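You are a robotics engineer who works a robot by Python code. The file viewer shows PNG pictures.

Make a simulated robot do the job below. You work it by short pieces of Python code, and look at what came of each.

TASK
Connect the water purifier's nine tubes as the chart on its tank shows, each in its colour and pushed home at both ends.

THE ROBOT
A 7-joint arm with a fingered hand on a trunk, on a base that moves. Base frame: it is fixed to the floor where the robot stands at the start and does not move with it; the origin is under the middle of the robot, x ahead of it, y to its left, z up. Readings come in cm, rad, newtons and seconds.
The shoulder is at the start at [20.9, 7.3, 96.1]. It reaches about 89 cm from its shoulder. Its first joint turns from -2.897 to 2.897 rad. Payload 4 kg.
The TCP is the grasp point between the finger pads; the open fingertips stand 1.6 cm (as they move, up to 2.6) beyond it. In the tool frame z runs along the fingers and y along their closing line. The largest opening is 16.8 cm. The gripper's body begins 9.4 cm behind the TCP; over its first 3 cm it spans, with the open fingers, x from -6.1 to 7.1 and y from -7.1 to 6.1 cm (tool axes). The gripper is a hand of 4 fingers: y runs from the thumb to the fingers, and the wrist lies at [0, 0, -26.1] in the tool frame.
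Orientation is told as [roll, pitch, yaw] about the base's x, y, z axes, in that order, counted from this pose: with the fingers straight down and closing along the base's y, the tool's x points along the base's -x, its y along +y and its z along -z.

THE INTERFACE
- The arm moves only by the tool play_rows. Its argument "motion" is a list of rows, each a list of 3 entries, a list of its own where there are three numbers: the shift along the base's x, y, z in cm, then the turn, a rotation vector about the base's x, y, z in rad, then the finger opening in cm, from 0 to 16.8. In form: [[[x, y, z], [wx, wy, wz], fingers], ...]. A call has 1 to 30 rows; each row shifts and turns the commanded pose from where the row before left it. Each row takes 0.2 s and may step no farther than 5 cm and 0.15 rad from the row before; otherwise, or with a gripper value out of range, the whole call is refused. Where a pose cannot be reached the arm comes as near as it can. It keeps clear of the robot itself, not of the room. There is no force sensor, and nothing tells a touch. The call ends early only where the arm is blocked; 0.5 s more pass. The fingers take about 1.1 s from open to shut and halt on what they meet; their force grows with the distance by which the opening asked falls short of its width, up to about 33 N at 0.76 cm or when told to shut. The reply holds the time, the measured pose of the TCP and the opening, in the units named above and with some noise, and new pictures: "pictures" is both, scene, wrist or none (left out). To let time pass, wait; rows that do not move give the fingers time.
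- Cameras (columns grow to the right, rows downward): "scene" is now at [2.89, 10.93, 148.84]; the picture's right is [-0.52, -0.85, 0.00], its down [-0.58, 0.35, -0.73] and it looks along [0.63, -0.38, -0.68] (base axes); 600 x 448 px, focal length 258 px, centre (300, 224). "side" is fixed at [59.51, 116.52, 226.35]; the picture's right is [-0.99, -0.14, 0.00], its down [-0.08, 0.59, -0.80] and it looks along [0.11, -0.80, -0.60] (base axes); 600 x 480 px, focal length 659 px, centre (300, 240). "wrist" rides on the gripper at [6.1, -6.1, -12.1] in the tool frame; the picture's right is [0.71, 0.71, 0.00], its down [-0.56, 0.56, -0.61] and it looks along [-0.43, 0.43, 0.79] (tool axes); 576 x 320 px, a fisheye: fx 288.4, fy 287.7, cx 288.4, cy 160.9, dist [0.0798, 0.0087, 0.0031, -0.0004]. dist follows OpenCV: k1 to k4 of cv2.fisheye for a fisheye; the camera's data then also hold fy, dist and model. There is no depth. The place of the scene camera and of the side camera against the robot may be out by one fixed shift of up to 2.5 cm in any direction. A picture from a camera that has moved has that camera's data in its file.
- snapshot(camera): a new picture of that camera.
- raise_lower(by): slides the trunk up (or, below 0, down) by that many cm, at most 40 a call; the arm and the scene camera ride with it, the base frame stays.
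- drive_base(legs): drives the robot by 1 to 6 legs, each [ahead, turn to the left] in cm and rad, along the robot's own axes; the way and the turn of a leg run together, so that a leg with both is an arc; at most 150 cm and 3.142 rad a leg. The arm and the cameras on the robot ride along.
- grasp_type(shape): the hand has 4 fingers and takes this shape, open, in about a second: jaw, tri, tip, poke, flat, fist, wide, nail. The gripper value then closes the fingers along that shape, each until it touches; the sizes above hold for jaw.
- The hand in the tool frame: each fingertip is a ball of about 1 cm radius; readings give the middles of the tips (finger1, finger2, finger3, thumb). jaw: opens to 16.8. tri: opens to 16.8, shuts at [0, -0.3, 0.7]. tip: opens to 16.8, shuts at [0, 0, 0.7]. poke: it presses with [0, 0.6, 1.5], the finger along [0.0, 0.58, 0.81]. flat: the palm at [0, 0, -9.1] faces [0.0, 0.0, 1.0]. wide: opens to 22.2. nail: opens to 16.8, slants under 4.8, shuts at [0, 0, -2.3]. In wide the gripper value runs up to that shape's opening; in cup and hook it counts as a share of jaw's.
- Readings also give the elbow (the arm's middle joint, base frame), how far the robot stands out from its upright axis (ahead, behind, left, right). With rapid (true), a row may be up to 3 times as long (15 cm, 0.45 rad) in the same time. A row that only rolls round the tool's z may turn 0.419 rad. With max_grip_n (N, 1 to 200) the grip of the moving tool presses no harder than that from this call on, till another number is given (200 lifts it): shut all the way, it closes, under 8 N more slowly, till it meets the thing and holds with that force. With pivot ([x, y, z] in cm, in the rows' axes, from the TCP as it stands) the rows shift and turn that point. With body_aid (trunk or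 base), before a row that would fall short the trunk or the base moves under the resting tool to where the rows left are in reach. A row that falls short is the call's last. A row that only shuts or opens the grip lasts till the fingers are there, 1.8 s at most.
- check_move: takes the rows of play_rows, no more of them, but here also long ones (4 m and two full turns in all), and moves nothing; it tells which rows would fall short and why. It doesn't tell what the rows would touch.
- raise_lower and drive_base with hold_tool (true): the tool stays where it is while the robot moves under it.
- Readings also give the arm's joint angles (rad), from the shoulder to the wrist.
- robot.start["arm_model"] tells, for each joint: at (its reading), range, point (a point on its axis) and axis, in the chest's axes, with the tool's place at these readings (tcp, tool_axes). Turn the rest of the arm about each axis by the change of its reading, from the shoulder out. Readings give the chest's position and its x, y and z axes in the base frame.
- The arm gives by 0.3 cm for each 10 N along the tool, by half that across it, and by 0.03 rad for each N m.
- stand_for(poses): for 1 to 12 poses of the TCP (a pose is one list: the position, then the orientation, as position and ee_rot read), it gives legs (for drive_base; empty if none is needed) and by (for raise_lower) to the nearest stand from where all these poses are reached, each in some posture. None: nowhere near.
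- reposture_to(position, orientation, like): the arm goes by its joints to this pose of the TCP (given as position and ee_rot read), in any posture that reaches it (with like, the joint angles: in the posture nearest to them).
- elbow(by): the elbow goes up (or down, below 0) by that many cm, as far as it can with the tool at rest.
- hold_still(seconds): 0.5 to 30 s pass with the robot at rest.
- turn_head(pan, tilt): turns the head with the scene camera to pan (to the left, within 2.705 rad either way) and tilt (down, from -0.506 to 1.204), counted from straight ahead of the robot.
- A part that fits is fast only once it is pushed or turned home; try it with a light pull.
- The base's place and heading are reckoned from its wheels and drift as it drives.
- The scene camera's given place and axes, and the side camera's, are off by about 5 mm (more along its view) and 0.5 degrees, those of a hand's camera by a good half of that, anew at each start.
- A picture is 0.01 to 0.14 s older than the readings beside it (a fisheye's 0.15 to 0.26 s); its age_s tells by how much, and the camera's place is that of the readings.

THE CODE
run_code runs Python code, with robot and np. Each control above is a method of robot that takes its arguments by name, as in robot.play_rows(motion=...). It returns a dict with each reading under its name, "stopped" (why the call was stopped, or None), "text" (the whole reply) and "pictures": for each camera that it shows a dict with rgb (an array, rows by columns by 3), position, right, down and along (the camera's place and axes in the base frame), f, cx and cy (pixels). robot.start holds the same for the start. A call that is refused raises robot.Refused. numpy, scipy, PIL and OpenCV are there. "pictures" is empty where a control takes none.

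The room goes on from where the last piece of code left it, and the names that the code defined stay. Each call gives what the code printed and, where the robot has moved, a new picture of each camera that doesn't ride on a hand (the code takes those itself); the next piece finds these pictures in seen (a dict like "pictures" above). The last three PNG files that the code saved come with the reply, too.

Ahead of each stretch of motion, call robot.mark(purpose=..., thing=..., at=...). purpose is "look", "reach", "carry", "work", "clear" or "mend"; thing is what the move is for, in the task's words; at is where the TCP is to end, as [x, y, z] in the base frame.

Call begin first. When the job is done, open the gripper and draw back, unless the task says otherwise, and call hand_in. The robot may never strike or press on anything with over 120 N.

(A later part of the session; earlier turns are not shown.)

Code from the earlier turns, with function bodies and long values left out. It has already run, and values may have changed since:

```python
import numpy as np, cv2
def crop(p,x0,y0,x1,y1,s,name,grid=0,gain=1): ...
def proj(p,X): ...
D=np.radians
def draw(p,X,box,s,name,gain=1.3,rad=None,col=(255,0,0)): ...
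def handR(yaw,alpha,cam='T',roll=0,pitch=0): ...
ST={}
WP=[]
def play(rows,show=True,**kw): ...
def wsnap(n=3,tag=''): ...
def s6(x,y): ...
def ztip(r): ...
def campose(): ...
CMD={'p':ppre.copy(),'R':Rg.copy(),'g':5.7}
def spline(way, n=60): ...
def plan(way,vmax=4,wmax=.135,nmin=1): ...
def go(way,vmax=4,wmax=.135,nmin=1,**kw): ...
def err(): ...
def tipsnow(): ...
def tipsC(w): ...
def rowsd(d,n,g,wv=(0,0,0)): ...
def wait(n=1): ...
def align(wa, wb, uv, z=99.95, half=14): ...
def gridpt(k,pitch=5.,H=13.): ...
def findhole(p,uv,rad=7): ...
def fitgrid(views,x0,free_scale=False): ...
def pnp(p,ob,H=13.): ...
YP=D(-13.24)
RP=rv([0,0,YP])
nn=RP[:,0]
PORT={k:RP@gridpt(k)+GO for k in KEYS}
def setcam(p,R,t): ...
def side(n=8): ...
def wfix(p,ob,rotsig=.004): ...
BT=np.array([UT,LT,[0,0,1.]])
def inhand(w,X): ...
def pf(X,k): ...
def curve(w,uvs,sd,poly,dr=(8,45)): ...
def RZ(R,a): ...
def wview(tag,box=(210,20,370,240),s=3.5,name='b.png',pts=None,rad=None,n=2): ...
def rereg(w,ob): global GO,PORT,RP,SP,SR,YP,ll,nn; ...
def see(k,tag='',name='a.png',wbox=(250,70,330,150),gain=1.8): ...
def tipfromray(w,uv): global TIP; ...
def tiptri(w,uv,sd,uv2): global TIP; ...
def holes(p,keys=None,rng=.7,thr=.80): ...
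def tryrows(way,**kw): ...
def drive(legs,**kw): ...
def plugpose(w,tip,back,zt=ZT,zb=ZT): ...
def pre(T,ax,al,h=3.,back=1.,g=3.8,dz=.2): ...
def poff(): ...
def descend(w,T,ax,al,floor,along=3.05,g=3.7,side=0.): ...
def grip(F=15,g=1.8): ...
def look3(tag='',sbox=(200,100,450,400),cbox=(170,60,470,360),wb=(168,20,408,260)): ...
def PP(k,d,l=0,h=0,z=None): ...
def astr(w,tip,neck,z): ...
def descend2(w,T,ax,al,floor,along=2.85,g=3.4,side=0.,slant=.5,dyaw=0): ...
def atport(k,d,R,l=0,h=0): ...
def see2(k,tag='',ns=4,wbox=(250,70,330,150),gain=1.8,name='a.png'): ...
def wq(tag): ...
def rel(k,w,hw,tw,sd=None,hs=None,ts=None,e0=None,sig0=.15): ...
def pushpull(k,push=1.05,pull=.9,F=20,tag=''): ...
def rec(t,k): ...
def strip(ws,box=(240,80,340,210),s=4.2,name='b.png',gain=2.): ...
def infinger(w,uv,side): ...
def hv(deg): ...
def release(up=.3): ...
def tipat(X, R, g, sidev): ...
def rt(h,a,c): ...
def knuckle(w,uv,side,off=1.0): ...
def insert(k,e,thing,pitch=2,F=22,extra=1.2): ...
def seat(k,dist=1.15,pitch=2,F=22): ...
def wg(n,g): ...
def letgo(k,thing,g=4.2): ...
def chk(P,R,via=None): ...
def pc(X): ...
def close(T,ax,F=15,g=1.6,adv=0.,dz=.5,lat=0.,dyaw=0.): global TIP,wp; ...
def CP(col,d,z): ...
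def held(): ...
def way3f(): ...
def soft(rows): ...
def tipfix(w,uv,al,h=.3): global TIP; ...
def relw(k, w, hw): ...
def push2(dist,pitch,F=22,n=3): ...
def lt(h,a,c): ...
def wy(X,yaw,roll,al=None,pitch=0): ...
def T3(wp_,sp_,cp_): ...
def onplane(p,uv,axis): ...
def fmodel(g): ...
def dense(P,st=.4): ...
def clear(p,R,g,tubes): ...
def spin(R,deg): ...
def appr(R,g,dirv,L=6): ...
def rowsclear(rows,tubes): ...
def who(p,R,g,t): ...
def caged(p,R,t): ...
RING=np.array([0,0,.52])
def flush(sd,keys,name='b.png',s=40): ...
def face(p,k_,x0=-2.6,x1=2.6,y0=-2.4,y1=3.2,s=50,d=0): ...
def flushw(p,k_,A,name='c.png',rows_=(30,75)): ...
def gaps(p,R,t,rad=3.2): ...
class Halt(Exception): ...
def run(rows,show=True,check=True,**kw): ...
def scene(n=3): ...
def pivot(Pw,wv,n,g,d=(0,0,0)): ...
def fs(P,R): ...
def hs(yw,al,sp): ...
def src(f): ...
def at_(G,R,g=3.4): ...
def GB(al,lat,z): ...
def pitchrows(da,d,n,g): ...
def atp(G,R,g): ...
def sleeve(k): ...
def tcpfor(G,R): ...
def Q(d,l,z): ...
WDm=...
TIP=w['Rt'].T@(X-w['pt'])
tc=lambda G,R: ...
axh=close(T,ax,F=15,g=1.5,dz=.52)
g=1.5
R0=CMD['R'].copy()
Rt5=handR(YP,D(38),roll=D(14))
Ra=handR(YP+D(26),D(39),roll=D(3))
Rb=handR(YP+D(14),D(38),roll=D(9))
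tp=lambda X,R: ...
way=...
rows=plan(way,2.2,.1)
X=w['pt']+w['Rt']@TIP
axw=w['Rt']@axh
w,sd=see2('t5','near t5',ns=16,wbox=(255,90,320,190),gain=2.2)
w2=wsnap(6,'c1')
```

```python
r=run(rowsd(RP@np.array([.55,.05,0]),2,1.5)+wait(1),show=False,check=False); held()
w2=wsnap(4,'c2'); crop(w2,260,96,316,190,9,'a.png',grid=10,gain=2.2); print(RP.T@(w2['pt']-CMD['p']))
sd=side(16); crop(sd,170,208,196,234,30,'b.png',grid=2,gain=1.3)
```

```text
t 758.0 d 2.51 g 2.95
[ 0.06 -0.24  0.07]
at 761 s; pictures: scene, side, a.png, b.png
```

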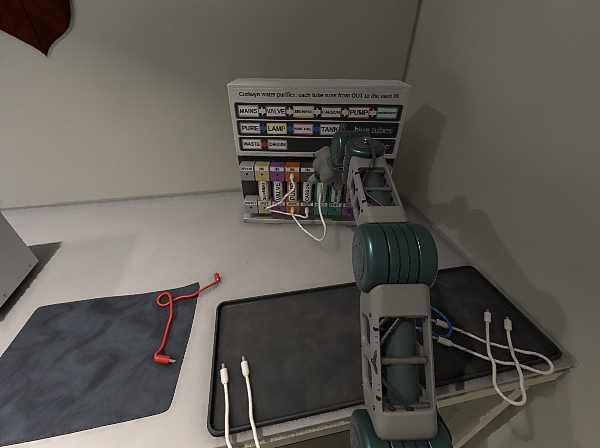

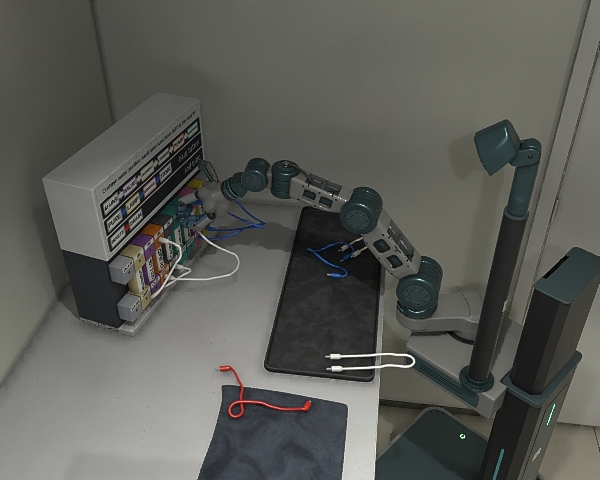

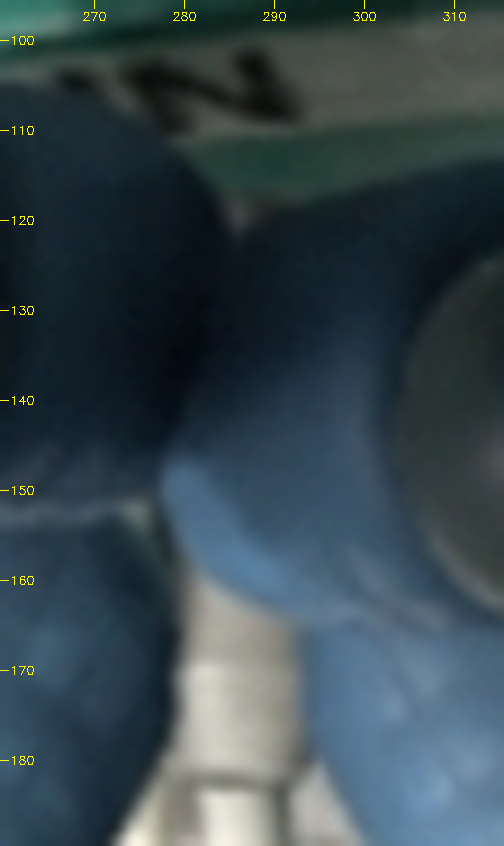

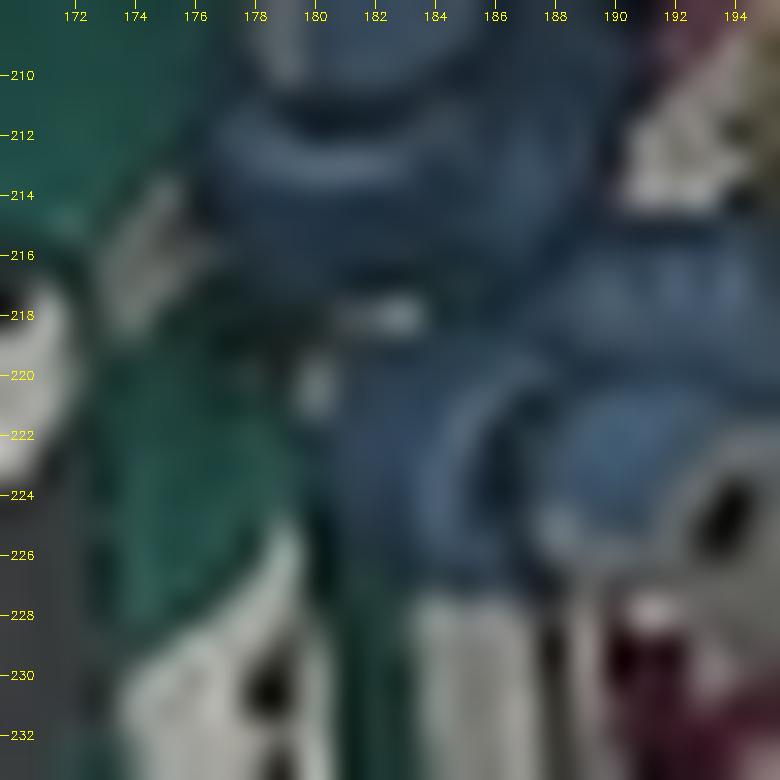

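```python
r=run(rowsd(RP@np.array([.42,0,0]),2,1.5)+wait(1),show=False,check=False); held(); print((np.array(ST['fingertips'])@BT.T).round(2).tolist())
w2=wsnap(3,'c3'); crop(w2,260,96,316,190,9,'a.png',grid=10,gain=2.2); print(RP.T@(w2['pt']-CMD['p']), pf(w2['pt']+w2['Rt']@TIP,'t5'))
sd=side(12); crop(sd,170,208,196,234,30,'b.png',grid=2,gain=1.3)
print(BT@RING); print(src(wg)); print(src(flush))
```

```text
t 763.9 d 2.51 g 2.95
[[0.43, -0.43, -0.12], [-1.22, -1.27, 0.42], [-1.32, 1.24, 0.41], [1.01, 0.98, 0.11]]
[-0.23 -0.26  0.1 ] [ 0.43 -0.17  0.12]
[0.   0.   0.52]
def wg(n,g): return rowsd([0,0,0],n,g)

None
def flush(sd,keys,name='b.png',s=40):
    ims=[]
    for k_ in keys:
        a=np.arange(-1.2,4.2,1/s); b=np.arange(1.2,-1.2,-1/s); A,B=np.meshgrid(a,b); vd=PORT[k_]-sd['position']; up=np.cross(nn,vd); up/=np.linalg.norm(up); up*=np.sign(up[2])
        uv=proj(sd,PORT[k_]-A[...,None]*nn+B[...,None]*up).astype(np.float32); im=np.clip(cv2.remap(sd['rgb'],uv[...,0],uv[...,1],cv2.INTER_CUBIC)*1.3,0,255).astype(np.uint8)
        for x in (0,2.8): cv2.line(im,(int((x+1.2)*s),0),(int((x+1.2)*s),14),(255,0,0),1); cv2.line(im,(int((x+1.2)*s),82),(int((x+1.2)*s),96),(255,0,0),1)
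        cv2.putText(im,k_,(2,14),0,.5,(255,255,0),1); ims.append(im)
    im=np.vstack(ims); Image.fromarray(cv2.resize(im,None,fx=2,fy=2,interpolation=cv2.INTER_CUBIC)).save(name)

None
at 766 s; pictures: scene, side, a.png, b.png
```

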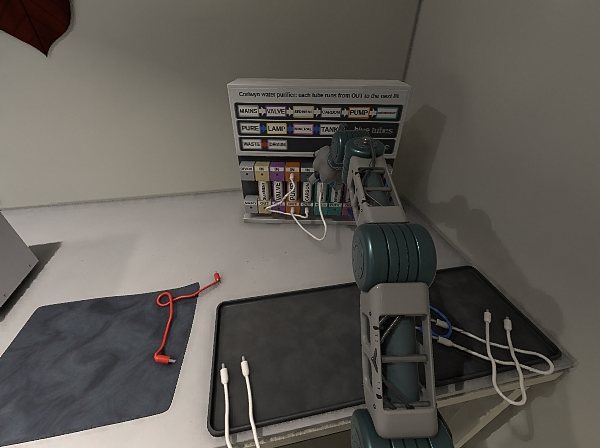

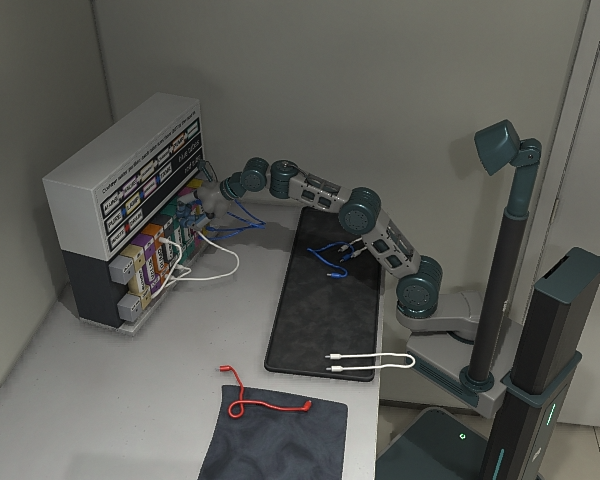

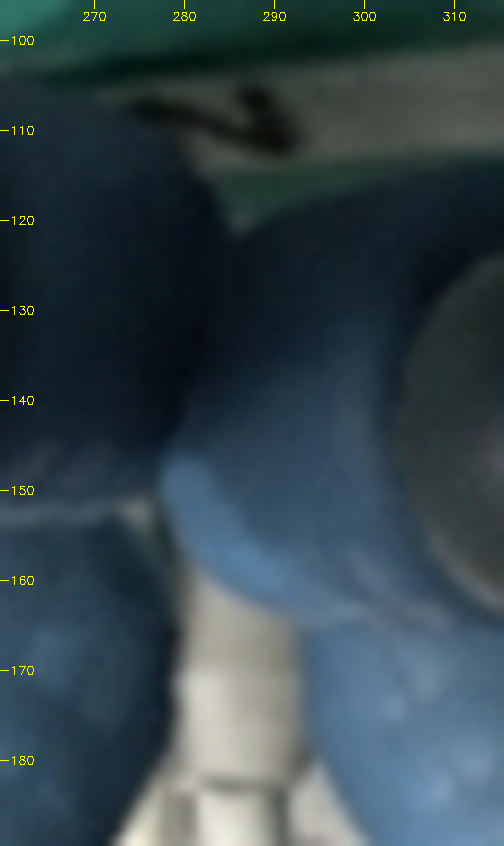

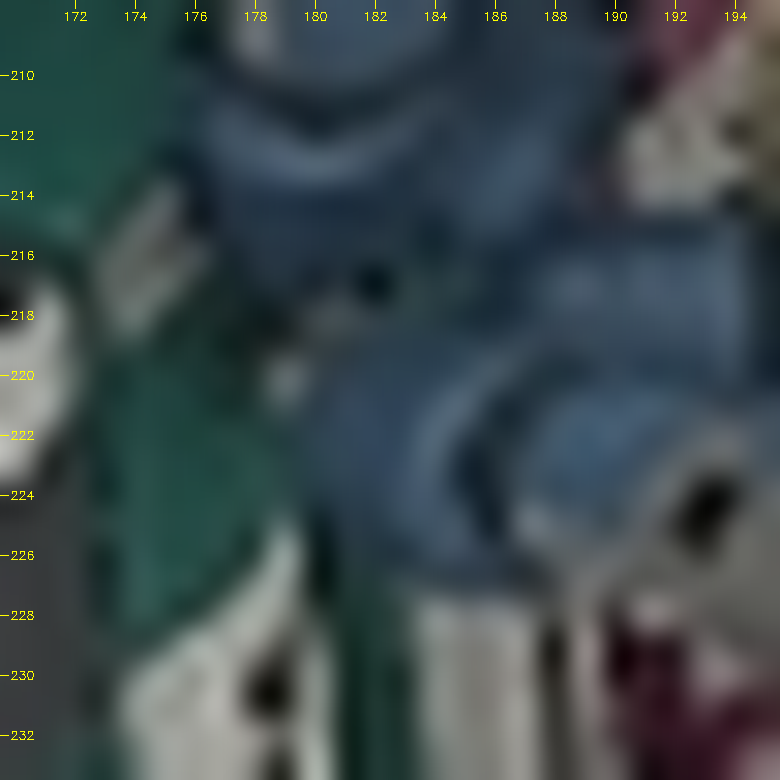

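```python
k='t5'; g=4.2
robot.mark(purpose='work',thing='white tube, plug into MEMBRANE IN',at=list(PP(k,2.8)))
run(rowsd(-.2*nn,1,g)+rowsd(-nn*1.0+[0,0,.2],1,g)+wg(1,g),show=False,check=False,max_grip_n=20); w=rec('open',k)
w=wview('c4',box=(220,70,360,230),s=5,name='a.png')
sd=side(10); crop(sd,165,200,215,250,16,'b.png',grid=5,gain=1.3)
```

```text
open tip [-0.41 -0.27  0.14] off [ 0.12 -0.36 -0.09] chest [ 0.11 -0.14 -0.06] g 4.37 [[2.16, -2.18, 0.61], [-2.22, -2.11, 0.55], [-2.15, 2.16, 0.66], [2.09, 2.09, 0.61]]
at 768 s; pictures: scene, side, a.png, b.png
```

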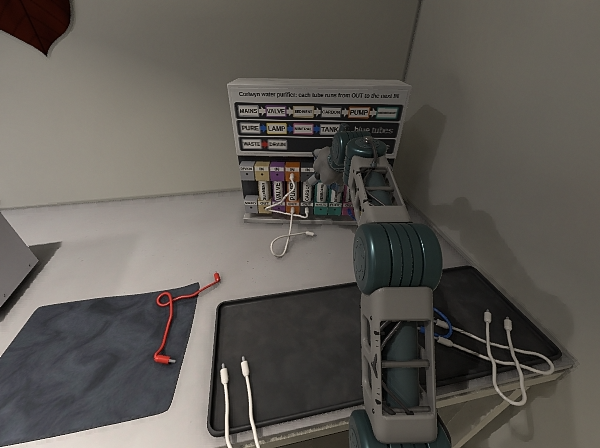

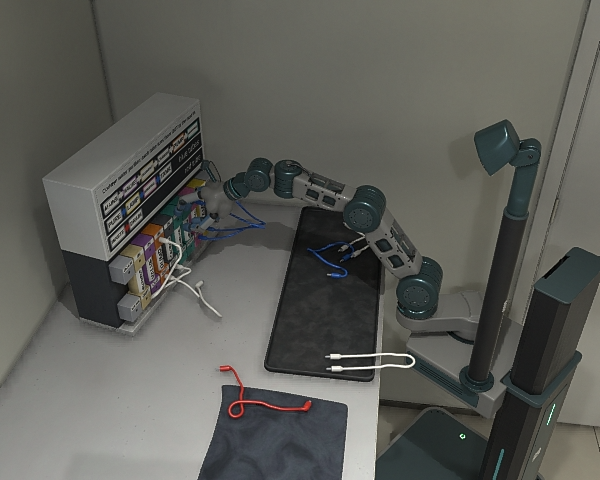

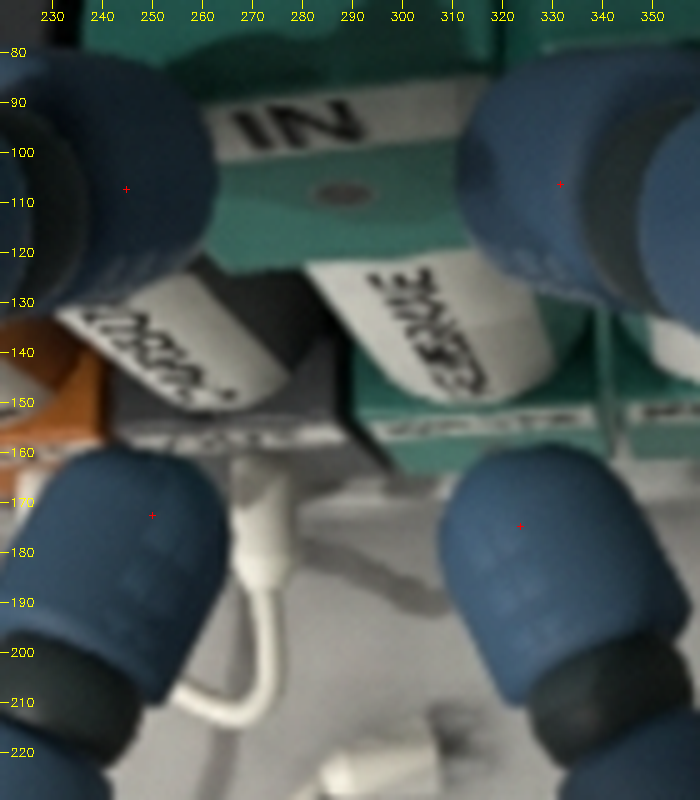

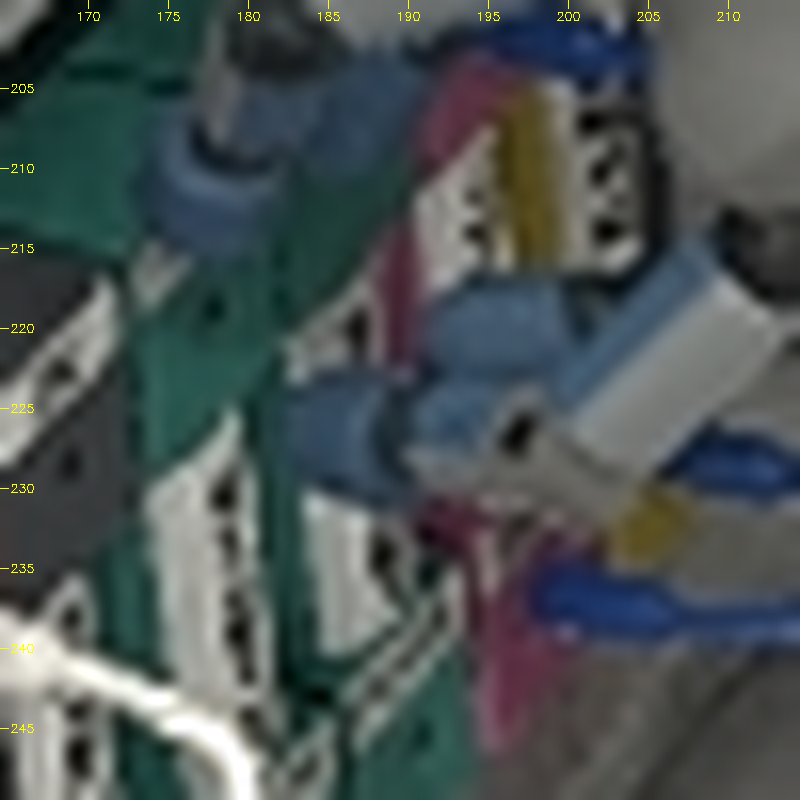

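```python
import re
for x in WP:
    t=str(x.get('tag'))
    m_=re.search(r'\b([tb]\d)\b',t)
    if m_ and len(t)>3 and 'st' in x:
        k_=m_.group(1); f=np.array(x['st']['fingertips']); C=f@x['Rt'].T+x['pt']; al=np.degrees(np.arcsin(-x['Rt'][2,2]))
        print(round(x['st']['t']),t,'al',round(al),'low',pf(C[1:3].mean(0),k_).round(2),'up d',(-pf(C[0],k_)[0]).round(2),(-pf(C[3],k_)[0]).round(2),'d',np.linalg.norm(f[1]-f[2]).round(2))
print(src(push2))
sd=side(10); crop(sd,140,220,280,340,7,'a.png',grid=10,gain=1.2)
sc=scene(10); crop(sc,245,190,335,270,10,'b.png',grid=10,gain=1.2)
```

```text
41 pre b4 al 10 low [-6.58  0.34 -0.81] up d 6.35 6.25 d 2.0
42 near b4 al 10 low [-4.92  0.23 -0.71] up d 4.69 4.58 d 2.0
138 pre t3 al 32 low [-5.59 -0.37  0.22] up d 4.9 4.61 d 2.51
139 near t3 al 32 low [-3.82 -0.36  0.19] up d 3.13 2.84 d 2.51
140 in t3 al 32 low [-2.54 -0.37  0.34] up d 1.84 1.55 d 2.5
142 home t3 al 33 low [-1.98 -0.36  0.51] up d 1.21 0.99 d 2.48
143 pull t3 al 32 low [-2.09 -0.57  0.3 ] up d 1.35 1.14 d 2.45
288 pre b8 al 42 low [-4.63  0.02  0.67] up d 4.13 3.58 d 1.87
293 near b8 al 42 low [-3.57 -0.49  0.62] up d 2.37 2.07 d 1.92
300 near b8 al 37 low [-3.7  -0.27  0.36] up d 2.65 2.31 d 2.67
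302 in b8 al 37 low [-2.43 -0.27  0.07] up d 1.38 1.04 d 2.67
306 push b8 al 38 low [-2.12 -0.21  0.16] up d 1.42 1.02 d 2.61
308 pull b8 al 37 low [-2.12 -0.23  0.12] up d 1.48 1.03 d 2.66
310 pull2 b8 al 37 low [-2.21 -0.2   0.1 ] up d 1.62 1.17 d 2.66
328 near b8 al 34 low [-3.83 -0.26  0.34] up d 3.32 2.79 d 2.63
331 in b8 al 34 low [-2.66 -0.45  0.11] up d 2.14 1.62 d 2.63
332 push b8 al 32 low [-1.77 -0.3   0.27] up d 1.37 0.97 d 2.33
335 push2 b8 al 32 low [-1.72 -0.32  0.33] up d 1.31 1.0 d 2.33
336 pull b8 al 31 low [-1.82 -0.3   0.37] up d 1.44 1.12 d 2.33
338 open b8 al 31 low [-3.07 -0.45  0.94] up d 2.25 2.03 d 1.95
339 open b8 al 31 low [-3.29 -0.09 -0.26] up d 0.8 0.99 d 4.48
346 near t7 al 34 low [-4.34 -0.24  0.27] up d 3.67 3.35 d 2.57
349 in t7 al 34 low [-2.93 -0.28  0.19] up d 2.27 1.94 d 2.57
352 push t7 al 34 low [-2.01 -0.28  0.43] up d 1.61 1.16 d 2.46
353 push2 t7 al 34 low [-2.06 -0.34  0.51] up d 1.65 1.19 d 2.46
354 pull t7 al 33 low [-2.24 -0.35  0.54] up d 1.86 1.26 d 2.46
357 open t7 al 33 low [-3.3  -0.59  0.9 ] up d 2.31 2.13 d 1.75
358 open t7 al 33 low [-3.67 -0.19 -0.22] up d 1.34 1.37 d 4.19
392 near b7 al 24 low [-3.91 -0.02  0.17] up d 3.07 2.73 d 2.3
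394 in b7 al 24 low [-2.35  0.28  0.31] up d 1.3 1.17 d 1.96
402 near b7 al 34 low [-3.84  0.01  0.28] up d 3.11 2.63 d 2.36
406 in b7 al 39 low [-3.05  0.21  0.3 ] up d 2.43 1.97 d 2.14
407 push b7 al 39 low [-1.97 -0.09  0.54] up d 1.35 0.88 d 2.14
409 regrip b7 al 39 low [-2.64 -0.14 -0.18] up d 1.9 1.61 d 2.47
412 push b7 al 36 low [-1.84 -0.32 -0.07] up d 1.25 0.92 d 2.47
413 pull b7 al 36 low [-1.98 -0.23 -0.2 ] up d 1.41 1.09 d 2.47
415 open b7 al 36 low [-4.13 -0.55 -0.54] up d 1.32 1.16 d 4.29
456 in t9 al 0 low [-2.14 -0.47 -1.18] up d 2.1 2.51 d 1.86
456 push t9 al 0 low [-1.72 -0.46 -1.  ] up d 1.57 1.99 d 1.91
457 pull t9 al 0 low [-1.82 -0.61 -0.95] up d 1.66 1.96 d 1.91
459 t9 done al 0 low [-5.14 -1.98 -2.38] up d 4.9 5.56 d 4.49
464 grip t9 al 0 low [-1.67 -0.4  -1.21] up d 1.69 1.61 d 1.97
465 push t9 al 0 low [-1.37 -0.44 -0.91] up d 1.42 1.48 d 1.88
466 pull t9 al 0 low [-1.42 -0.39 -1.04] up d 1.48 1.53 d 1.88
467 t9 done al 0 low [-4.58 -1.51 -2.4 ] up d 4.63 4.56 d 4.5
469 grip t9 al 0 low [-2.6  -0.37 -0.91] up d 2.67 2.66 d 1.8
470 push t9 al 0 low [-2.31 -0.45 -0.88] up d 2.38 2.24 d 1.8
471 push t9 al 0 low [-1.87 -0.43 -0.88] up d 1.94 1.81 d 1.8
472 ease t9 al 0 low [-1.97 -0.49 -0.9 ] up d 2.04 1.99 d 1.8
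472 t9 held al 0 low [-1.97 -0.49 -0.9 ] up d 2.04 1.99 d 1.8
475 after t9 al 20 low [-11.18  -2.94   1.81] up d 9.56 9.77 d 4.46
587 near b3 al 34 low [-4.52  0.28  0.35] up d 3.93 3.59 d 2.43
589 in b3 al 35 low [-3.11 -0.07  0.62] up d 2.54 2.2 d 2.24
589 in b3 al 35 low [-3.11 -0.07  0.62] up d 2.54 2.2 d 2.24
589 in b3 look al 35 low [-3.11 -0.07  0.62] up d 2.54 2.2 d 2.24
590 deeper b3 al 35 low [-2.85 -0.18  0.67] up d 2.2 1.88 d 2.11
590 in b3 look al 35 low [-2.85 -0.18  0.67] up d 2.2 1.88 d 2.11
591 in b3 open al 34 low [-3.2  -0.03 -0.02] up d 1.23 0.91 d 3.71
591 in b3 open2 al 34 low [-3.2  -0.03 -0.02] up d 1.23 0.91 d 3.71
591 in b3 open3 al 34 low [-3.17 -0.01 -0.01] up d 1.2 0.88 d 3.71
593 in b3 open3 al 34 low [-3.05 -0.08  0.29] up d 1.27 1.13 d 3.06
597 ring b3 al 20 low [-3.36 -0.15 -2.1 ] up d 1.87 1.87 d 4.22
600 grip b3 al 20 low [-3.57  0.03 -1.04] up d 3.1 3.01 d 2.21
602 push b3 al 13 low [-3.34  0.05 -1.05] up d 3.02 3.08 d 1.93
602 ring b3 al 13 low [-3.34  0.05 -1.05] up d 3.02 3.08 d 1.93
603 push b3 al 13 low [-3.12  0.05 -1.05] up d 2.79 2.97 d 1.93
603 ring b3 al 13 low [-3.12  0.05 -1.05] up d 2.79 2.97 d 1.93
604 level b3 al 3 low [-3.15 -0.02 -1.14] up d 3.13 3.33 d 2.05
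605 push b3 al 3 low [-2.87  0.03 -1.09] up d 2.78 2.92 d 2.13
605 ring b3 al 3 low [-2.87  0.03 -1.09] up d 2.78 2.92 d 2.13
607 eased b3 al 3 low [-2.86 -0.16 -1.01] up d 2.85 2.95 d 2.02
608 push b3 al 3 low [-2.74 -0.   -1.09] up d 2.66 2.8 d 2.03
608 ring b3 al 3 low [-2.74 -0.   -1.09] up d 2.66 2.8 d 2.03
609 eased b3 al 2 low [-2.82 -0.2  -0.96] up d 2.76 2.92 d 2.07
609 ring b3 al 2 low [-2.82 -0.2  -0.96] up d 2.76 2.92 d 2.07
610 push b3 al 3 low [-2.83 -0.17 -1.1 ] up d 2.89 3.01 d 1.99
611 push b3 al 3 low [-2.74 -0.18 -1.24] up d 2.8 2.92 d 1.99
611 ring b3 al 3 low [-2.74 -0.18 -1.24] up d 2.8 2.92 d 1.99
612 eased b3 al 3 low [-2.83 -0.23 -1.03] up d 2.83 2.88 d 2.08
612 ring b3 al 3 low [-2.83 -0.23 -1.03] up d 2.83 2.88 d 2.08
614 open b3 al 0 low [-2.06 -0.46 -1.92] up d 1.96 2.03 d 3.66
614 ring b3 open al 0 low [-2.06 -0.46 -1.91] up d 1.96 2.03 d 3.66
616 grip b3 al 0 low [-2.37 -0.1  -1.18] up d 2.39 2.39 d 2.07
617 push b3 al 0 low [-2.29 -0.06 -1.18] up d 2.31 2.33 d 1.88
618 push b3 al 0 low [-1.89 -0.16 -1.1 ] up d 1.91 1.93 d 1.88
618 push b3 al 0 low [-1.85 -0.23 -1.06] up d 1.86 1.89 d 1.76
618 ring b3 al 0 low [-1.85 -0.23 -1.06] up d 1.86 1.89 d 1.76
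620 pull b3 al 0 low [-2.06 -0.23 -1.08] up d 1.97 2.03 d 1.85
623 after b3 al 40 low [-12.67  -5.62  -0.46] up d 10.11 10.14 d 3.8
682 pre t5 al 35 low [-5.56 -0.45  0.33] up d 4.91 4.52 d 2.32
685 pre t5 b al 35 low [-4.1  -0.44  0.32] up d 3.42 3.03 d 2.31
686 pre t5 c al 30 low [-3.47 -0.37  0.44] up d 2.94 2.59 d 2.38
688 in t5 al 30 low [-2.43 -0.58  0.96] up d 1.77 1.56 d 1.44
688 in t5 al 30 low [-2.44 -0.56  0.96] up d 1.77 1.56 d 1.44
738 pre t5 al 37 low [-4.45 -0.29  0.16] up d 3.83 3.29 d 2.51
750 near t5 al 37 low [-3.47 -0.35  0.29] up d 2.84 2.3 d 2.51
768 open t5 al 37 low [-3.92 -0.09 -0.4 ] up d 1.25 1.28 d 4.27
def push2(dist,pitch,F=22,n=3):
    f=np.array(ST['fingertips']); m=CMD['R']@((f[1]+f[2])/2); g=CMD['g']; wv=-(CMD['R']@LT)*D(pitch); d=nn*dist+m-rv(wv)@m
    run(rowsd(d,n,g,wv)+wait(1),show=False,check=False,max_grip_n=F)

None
at 768 s; pictures: a.png, b.png
```

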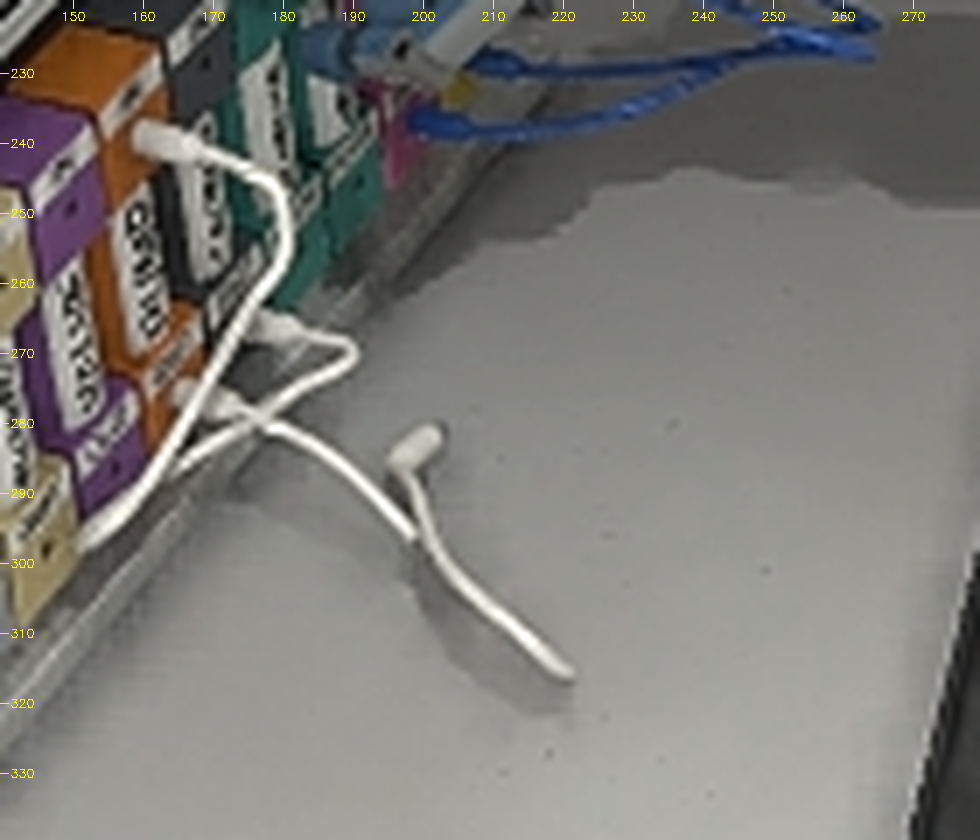

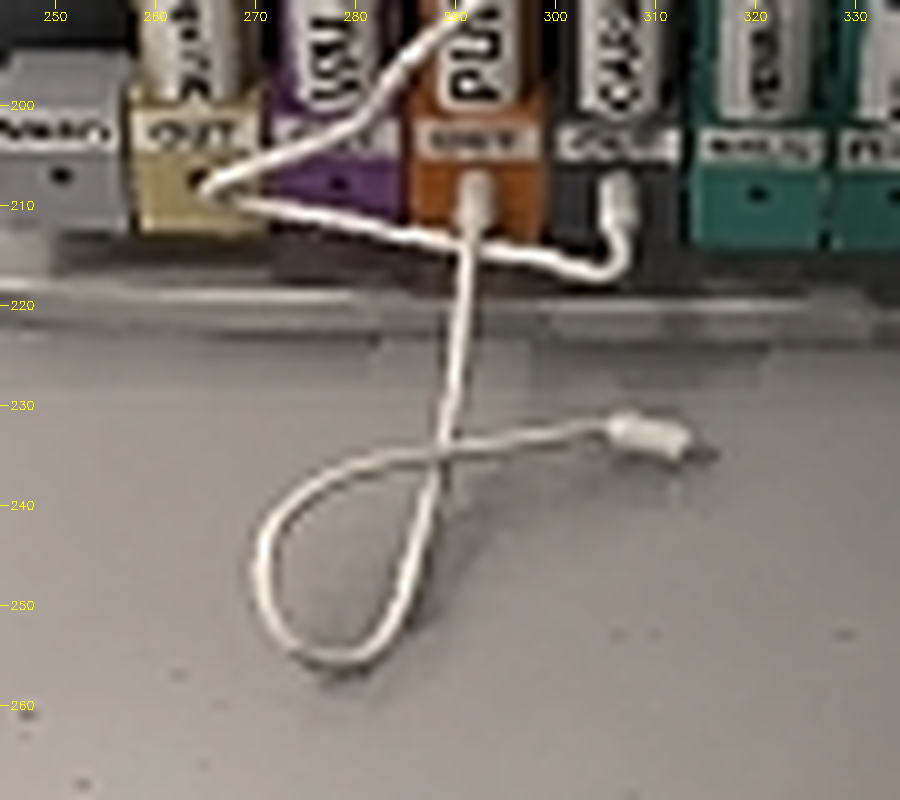

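```python
sd0,sc0=sd,sc
Rv=handR(YP-D(20),D(42)); Rm=handR(YP-D(3),D(38),roll=D(6))
way=[(at_(Q(8,-8.5,118),Rm,3.4),Rm,3.4),(at_(Q(12.5,-1.5,114),Rv,3.4),Rv,3.4),(at_(Q(13.2,2.2,107),Rv,3.4),Rv,3.4)]
robot.mark(purpose='mend',thing='white tube, loose leg',at=way[-1][0].tolist())
r=go(way,3,.1,show=False,max_grip_n=20)
w=wview('d1',box=(110,0,470,320),s=2.6,name='a.png')
sd=side(6); crop(sd,140,220,280,340,7,'b.png',grid=10,gain=1.2)
```

```text
at 770 s; pictures: scene, side, a.png, b.png
```

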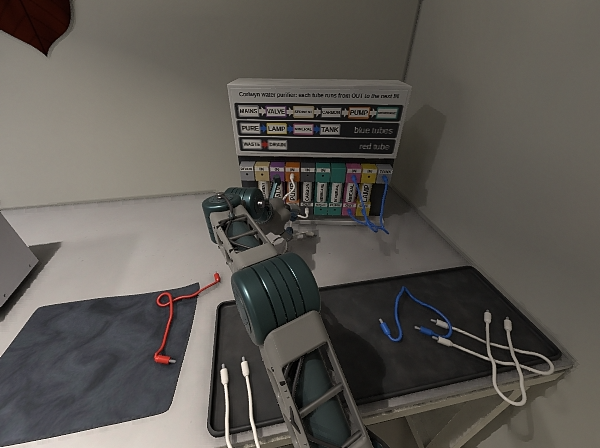

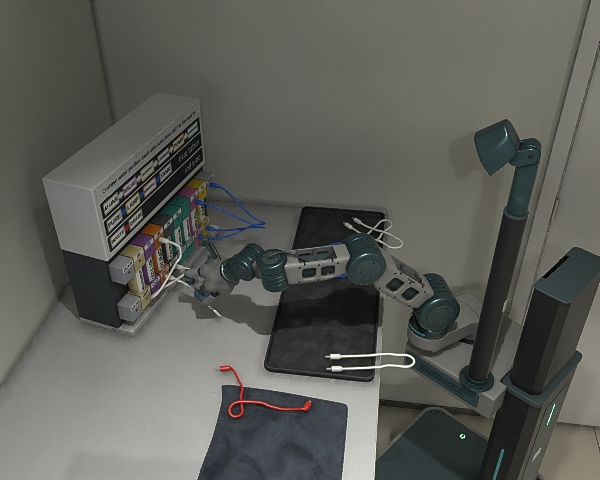

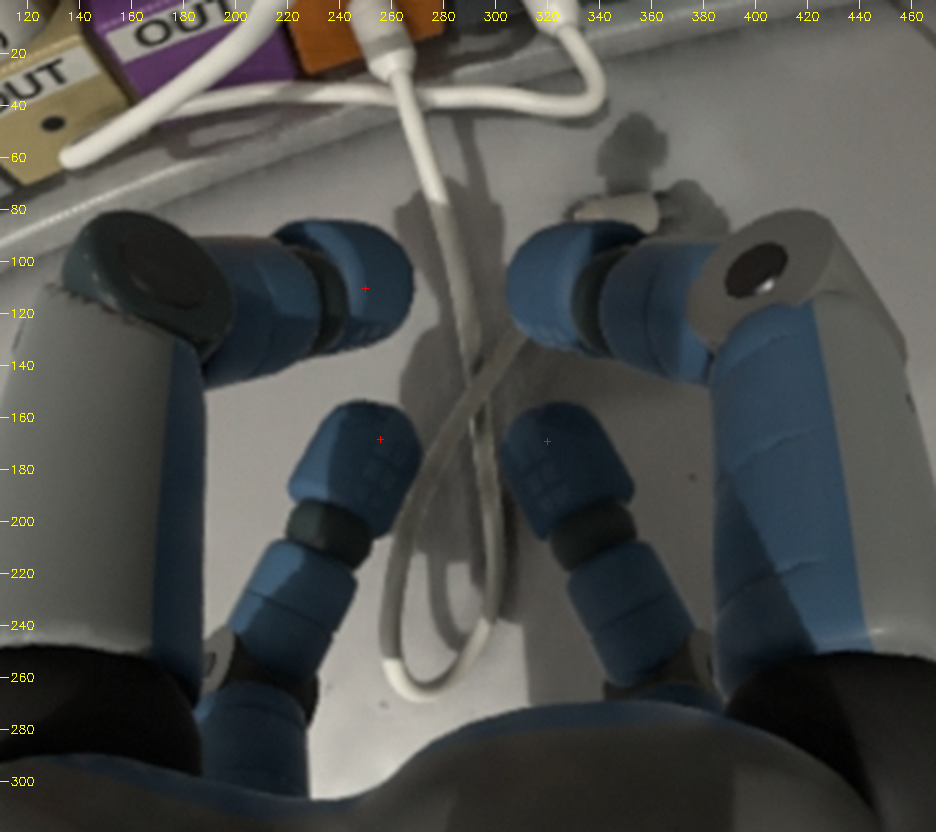

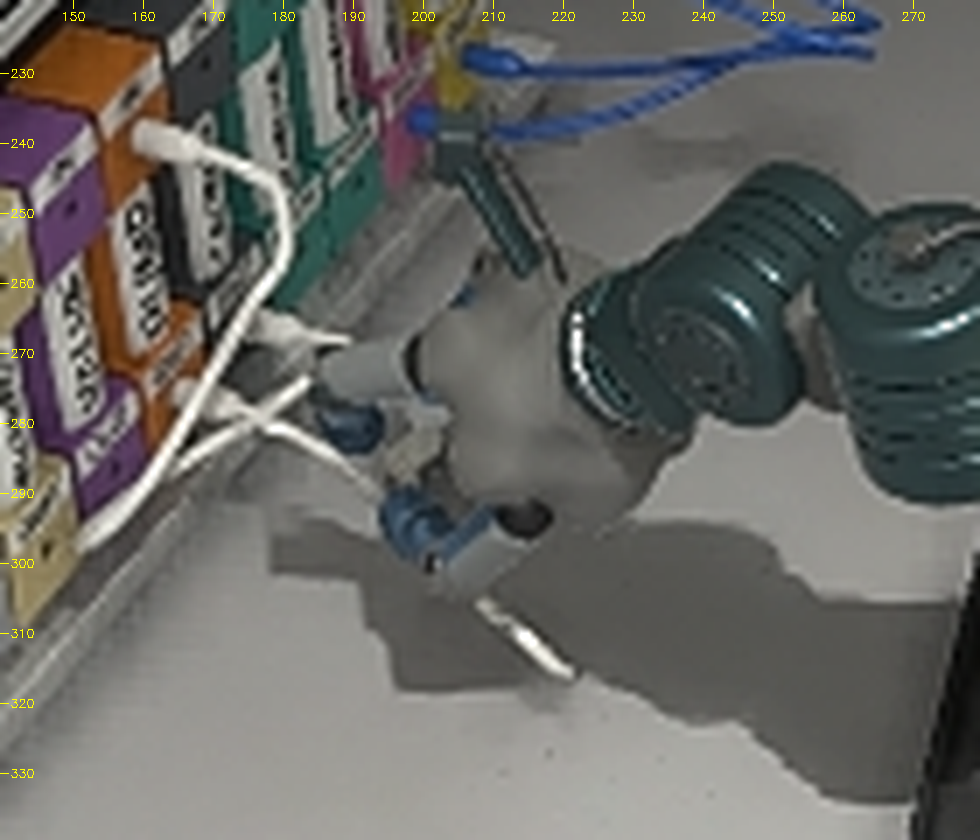

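```python
polyS=[(197,286.5),(199.5,292),(202,298.5),(206,303),(212,308.5),(218,313.5),(221,316)]
polyC=[(305,232),(296,233.3),(289,234.2),(280,235.5),(274,239.5),(271,245),(271.5,251),(275,255)]
uvW=[(310,132),(293,152),(277,175),(266,200),(260,230),(260,255)]
A=curve(w,uvW,sd0,polyS,dr=(15,26)); B=curve(w,uvW,sc0,polyC,dr=(16,23))
for a,b_ in zip(A,B): print(pf(a,'b3').round(1),a[2].round(1),'|',pf(b_,'b3').round(1),b_[2].round(1))
print([(pf(x,'b3').round(1),x[2].round(1)) for x in curve(w,[(276,70),(286,110),(292,145)],sd0,[(173,278),(187,285.5),(199,296.5),(206,303)],dr=(12,30))])
```

```text
[-10.2  -1.1  -5. ] 101.1 | [-10.5  -0.8  -3.4] 102.7
[-11.5   0.9  -3.4] 102.7 | [-11.6   0.9  -2.9] 103.1
[-12.8   2.6  -2.5] 103.6 | [-12.9   2.6  -2.3] 103.8
[-14.2   3.8  -1.9] 104.2 | [-14.2   3.8  -2.1] 104.0
[-16.    4.9  -1.8] 104.2 | [-16.    4.9  -2. ] 104.0
[-17.6   5.5  -2.2] 103.9 | [-17.6   5.5  -2.5] 103.5
[(array([-6. ,  0.1, -1.1]), np.float64(105.0)), (array([-8.6,  0.3, -2.5]), np.float64(103.5)), (array([-10.9,   0.7,  -4. ]), np.float64(102.1))]
at 770 s; pictures: none, as the robot has not moved
```

```python
g=3.4; Rg=handR(YP-D(23),D(42))
r=go([(at_(Q(13.1,3.0,104.0),Rg,g),Rg,g)],1.3,.08,show=False)
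w=wq('d2'); print([pf(x,'b3').round(2) for x in tipsC(w)])
p1=at_(Q(13.15,3.05,103.7),Rg,1.0); dp=p1-CMD['p']
r=run(rowsd(dp*.6,1,2.2)+rowsd(dp*.4,1,1.0)+rowsd([0,0,0],2,.5),max_grip_n=10,show=False); held()
crop(w,150,40,430,300,3.3,'b.png',grid=20,gain=1.5)
w=wview('d3',box=(150,40,430,300),s=3.3,name='a.png'); print([pf(x,'b3').round(2) for x in tipsC(w)])
```

```text
[array([-11.58,  -0.04,   0.71]), array([-13.84,   0.93,  -2.  ]), array([-12.37,   4.29,  -1.98]), array([-10.  ,   3.36,   0.61])]
t 773.5 d 2.08 g 0.54
[array([-12.42,   1.54,  -1.02]), array([-13.53,   1.76,  -2.56]), array([-12.74,   3.68,  -2.49]), array([-11.76,   3.11,  -1.  ])]
at 773 s; pictures: scene, side, b.png, a.png
```

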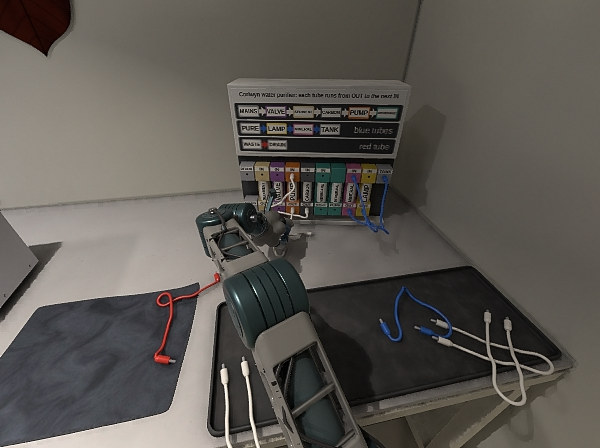

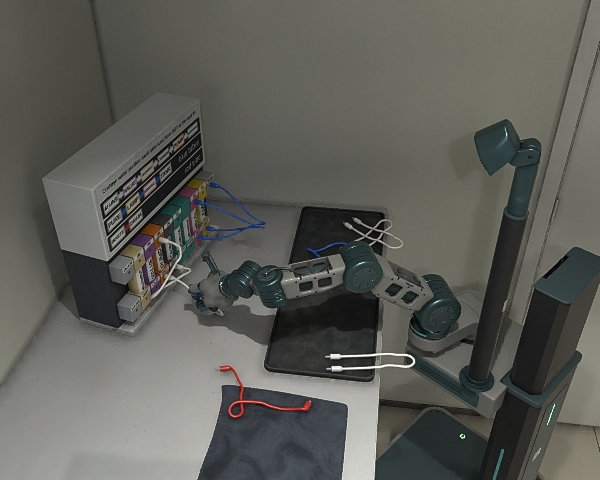

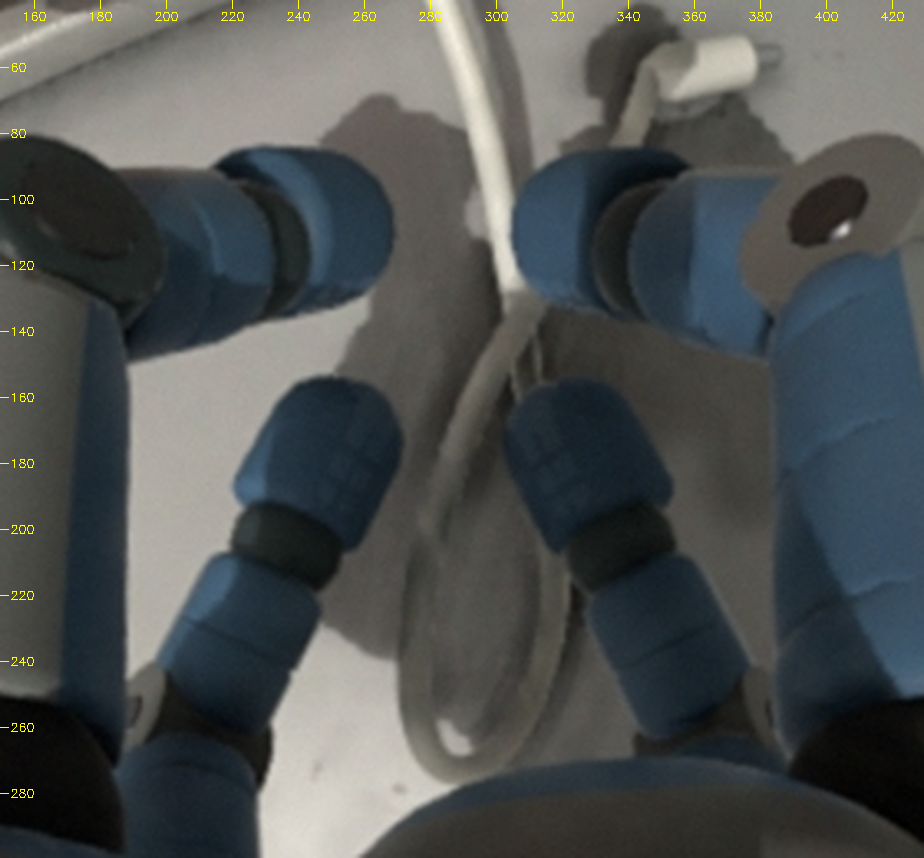

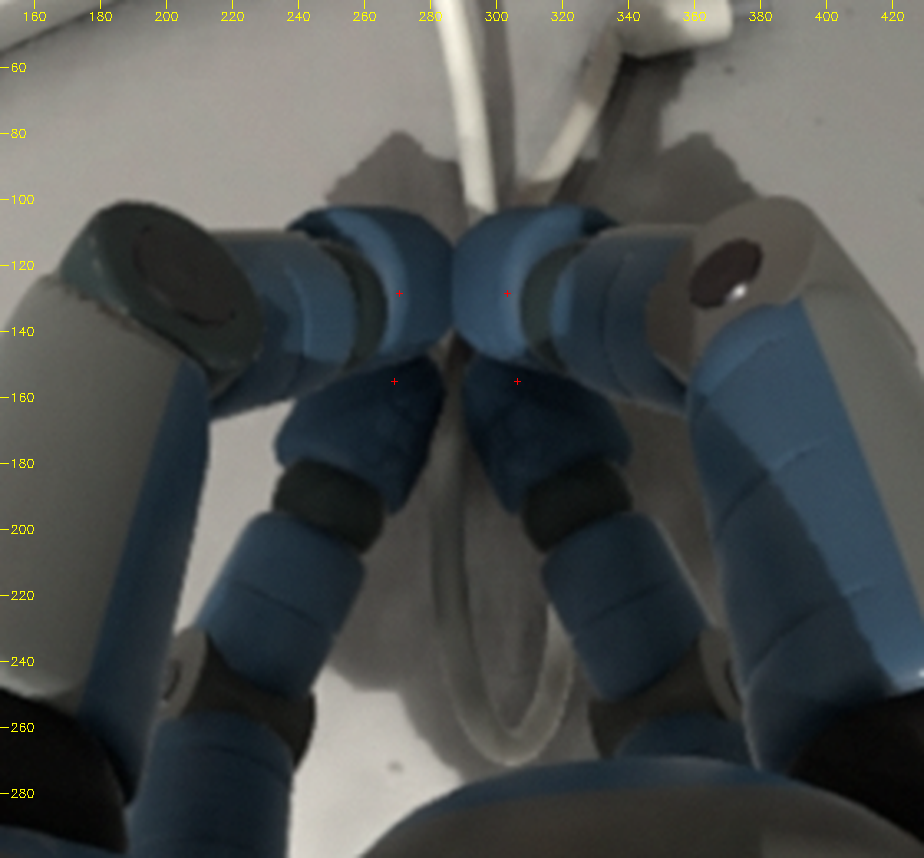

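```python
g=.5
Ra=handR(YP-D(22),D(38)); Rb=handR(YP-D(12),D(33)); Rc_=handR(YP+D(18),D(33)); Rd=handR(YP+D(50),D(36))
way=[(at_(Q(14.3,2.6,107.5),Ra,1.),Ra,g),(at_(Q(16.5,1.5,112.5),Rb,1.),Rb,g),(at_(Q(17,0.5,114),Rc_,1.),Rc_,g),(at_(Q(14,1,110.8),Rd,1.),Rd,g)]
robot.mark(purpose='mend',thing='white tube, loose plug',at=way[-1][0].tolist())
r=go(way,2.2,.1,show=False); held()
w=wview('d4',box=(110,0,470,320),s=2.6,name='a.png')
sd=side(4); crop(sd,140,240,280,340,7,'b.png',grid=10,gain=1.2)
sc=scene(4); crop(sc,235,180,345,275,8,'c.png',grid=10,gain=1.2)
```

```text
t 777.3 d 1.79 g 0.6
at 778 s; pictures: scene, side, a.png, b.png, c.png
```

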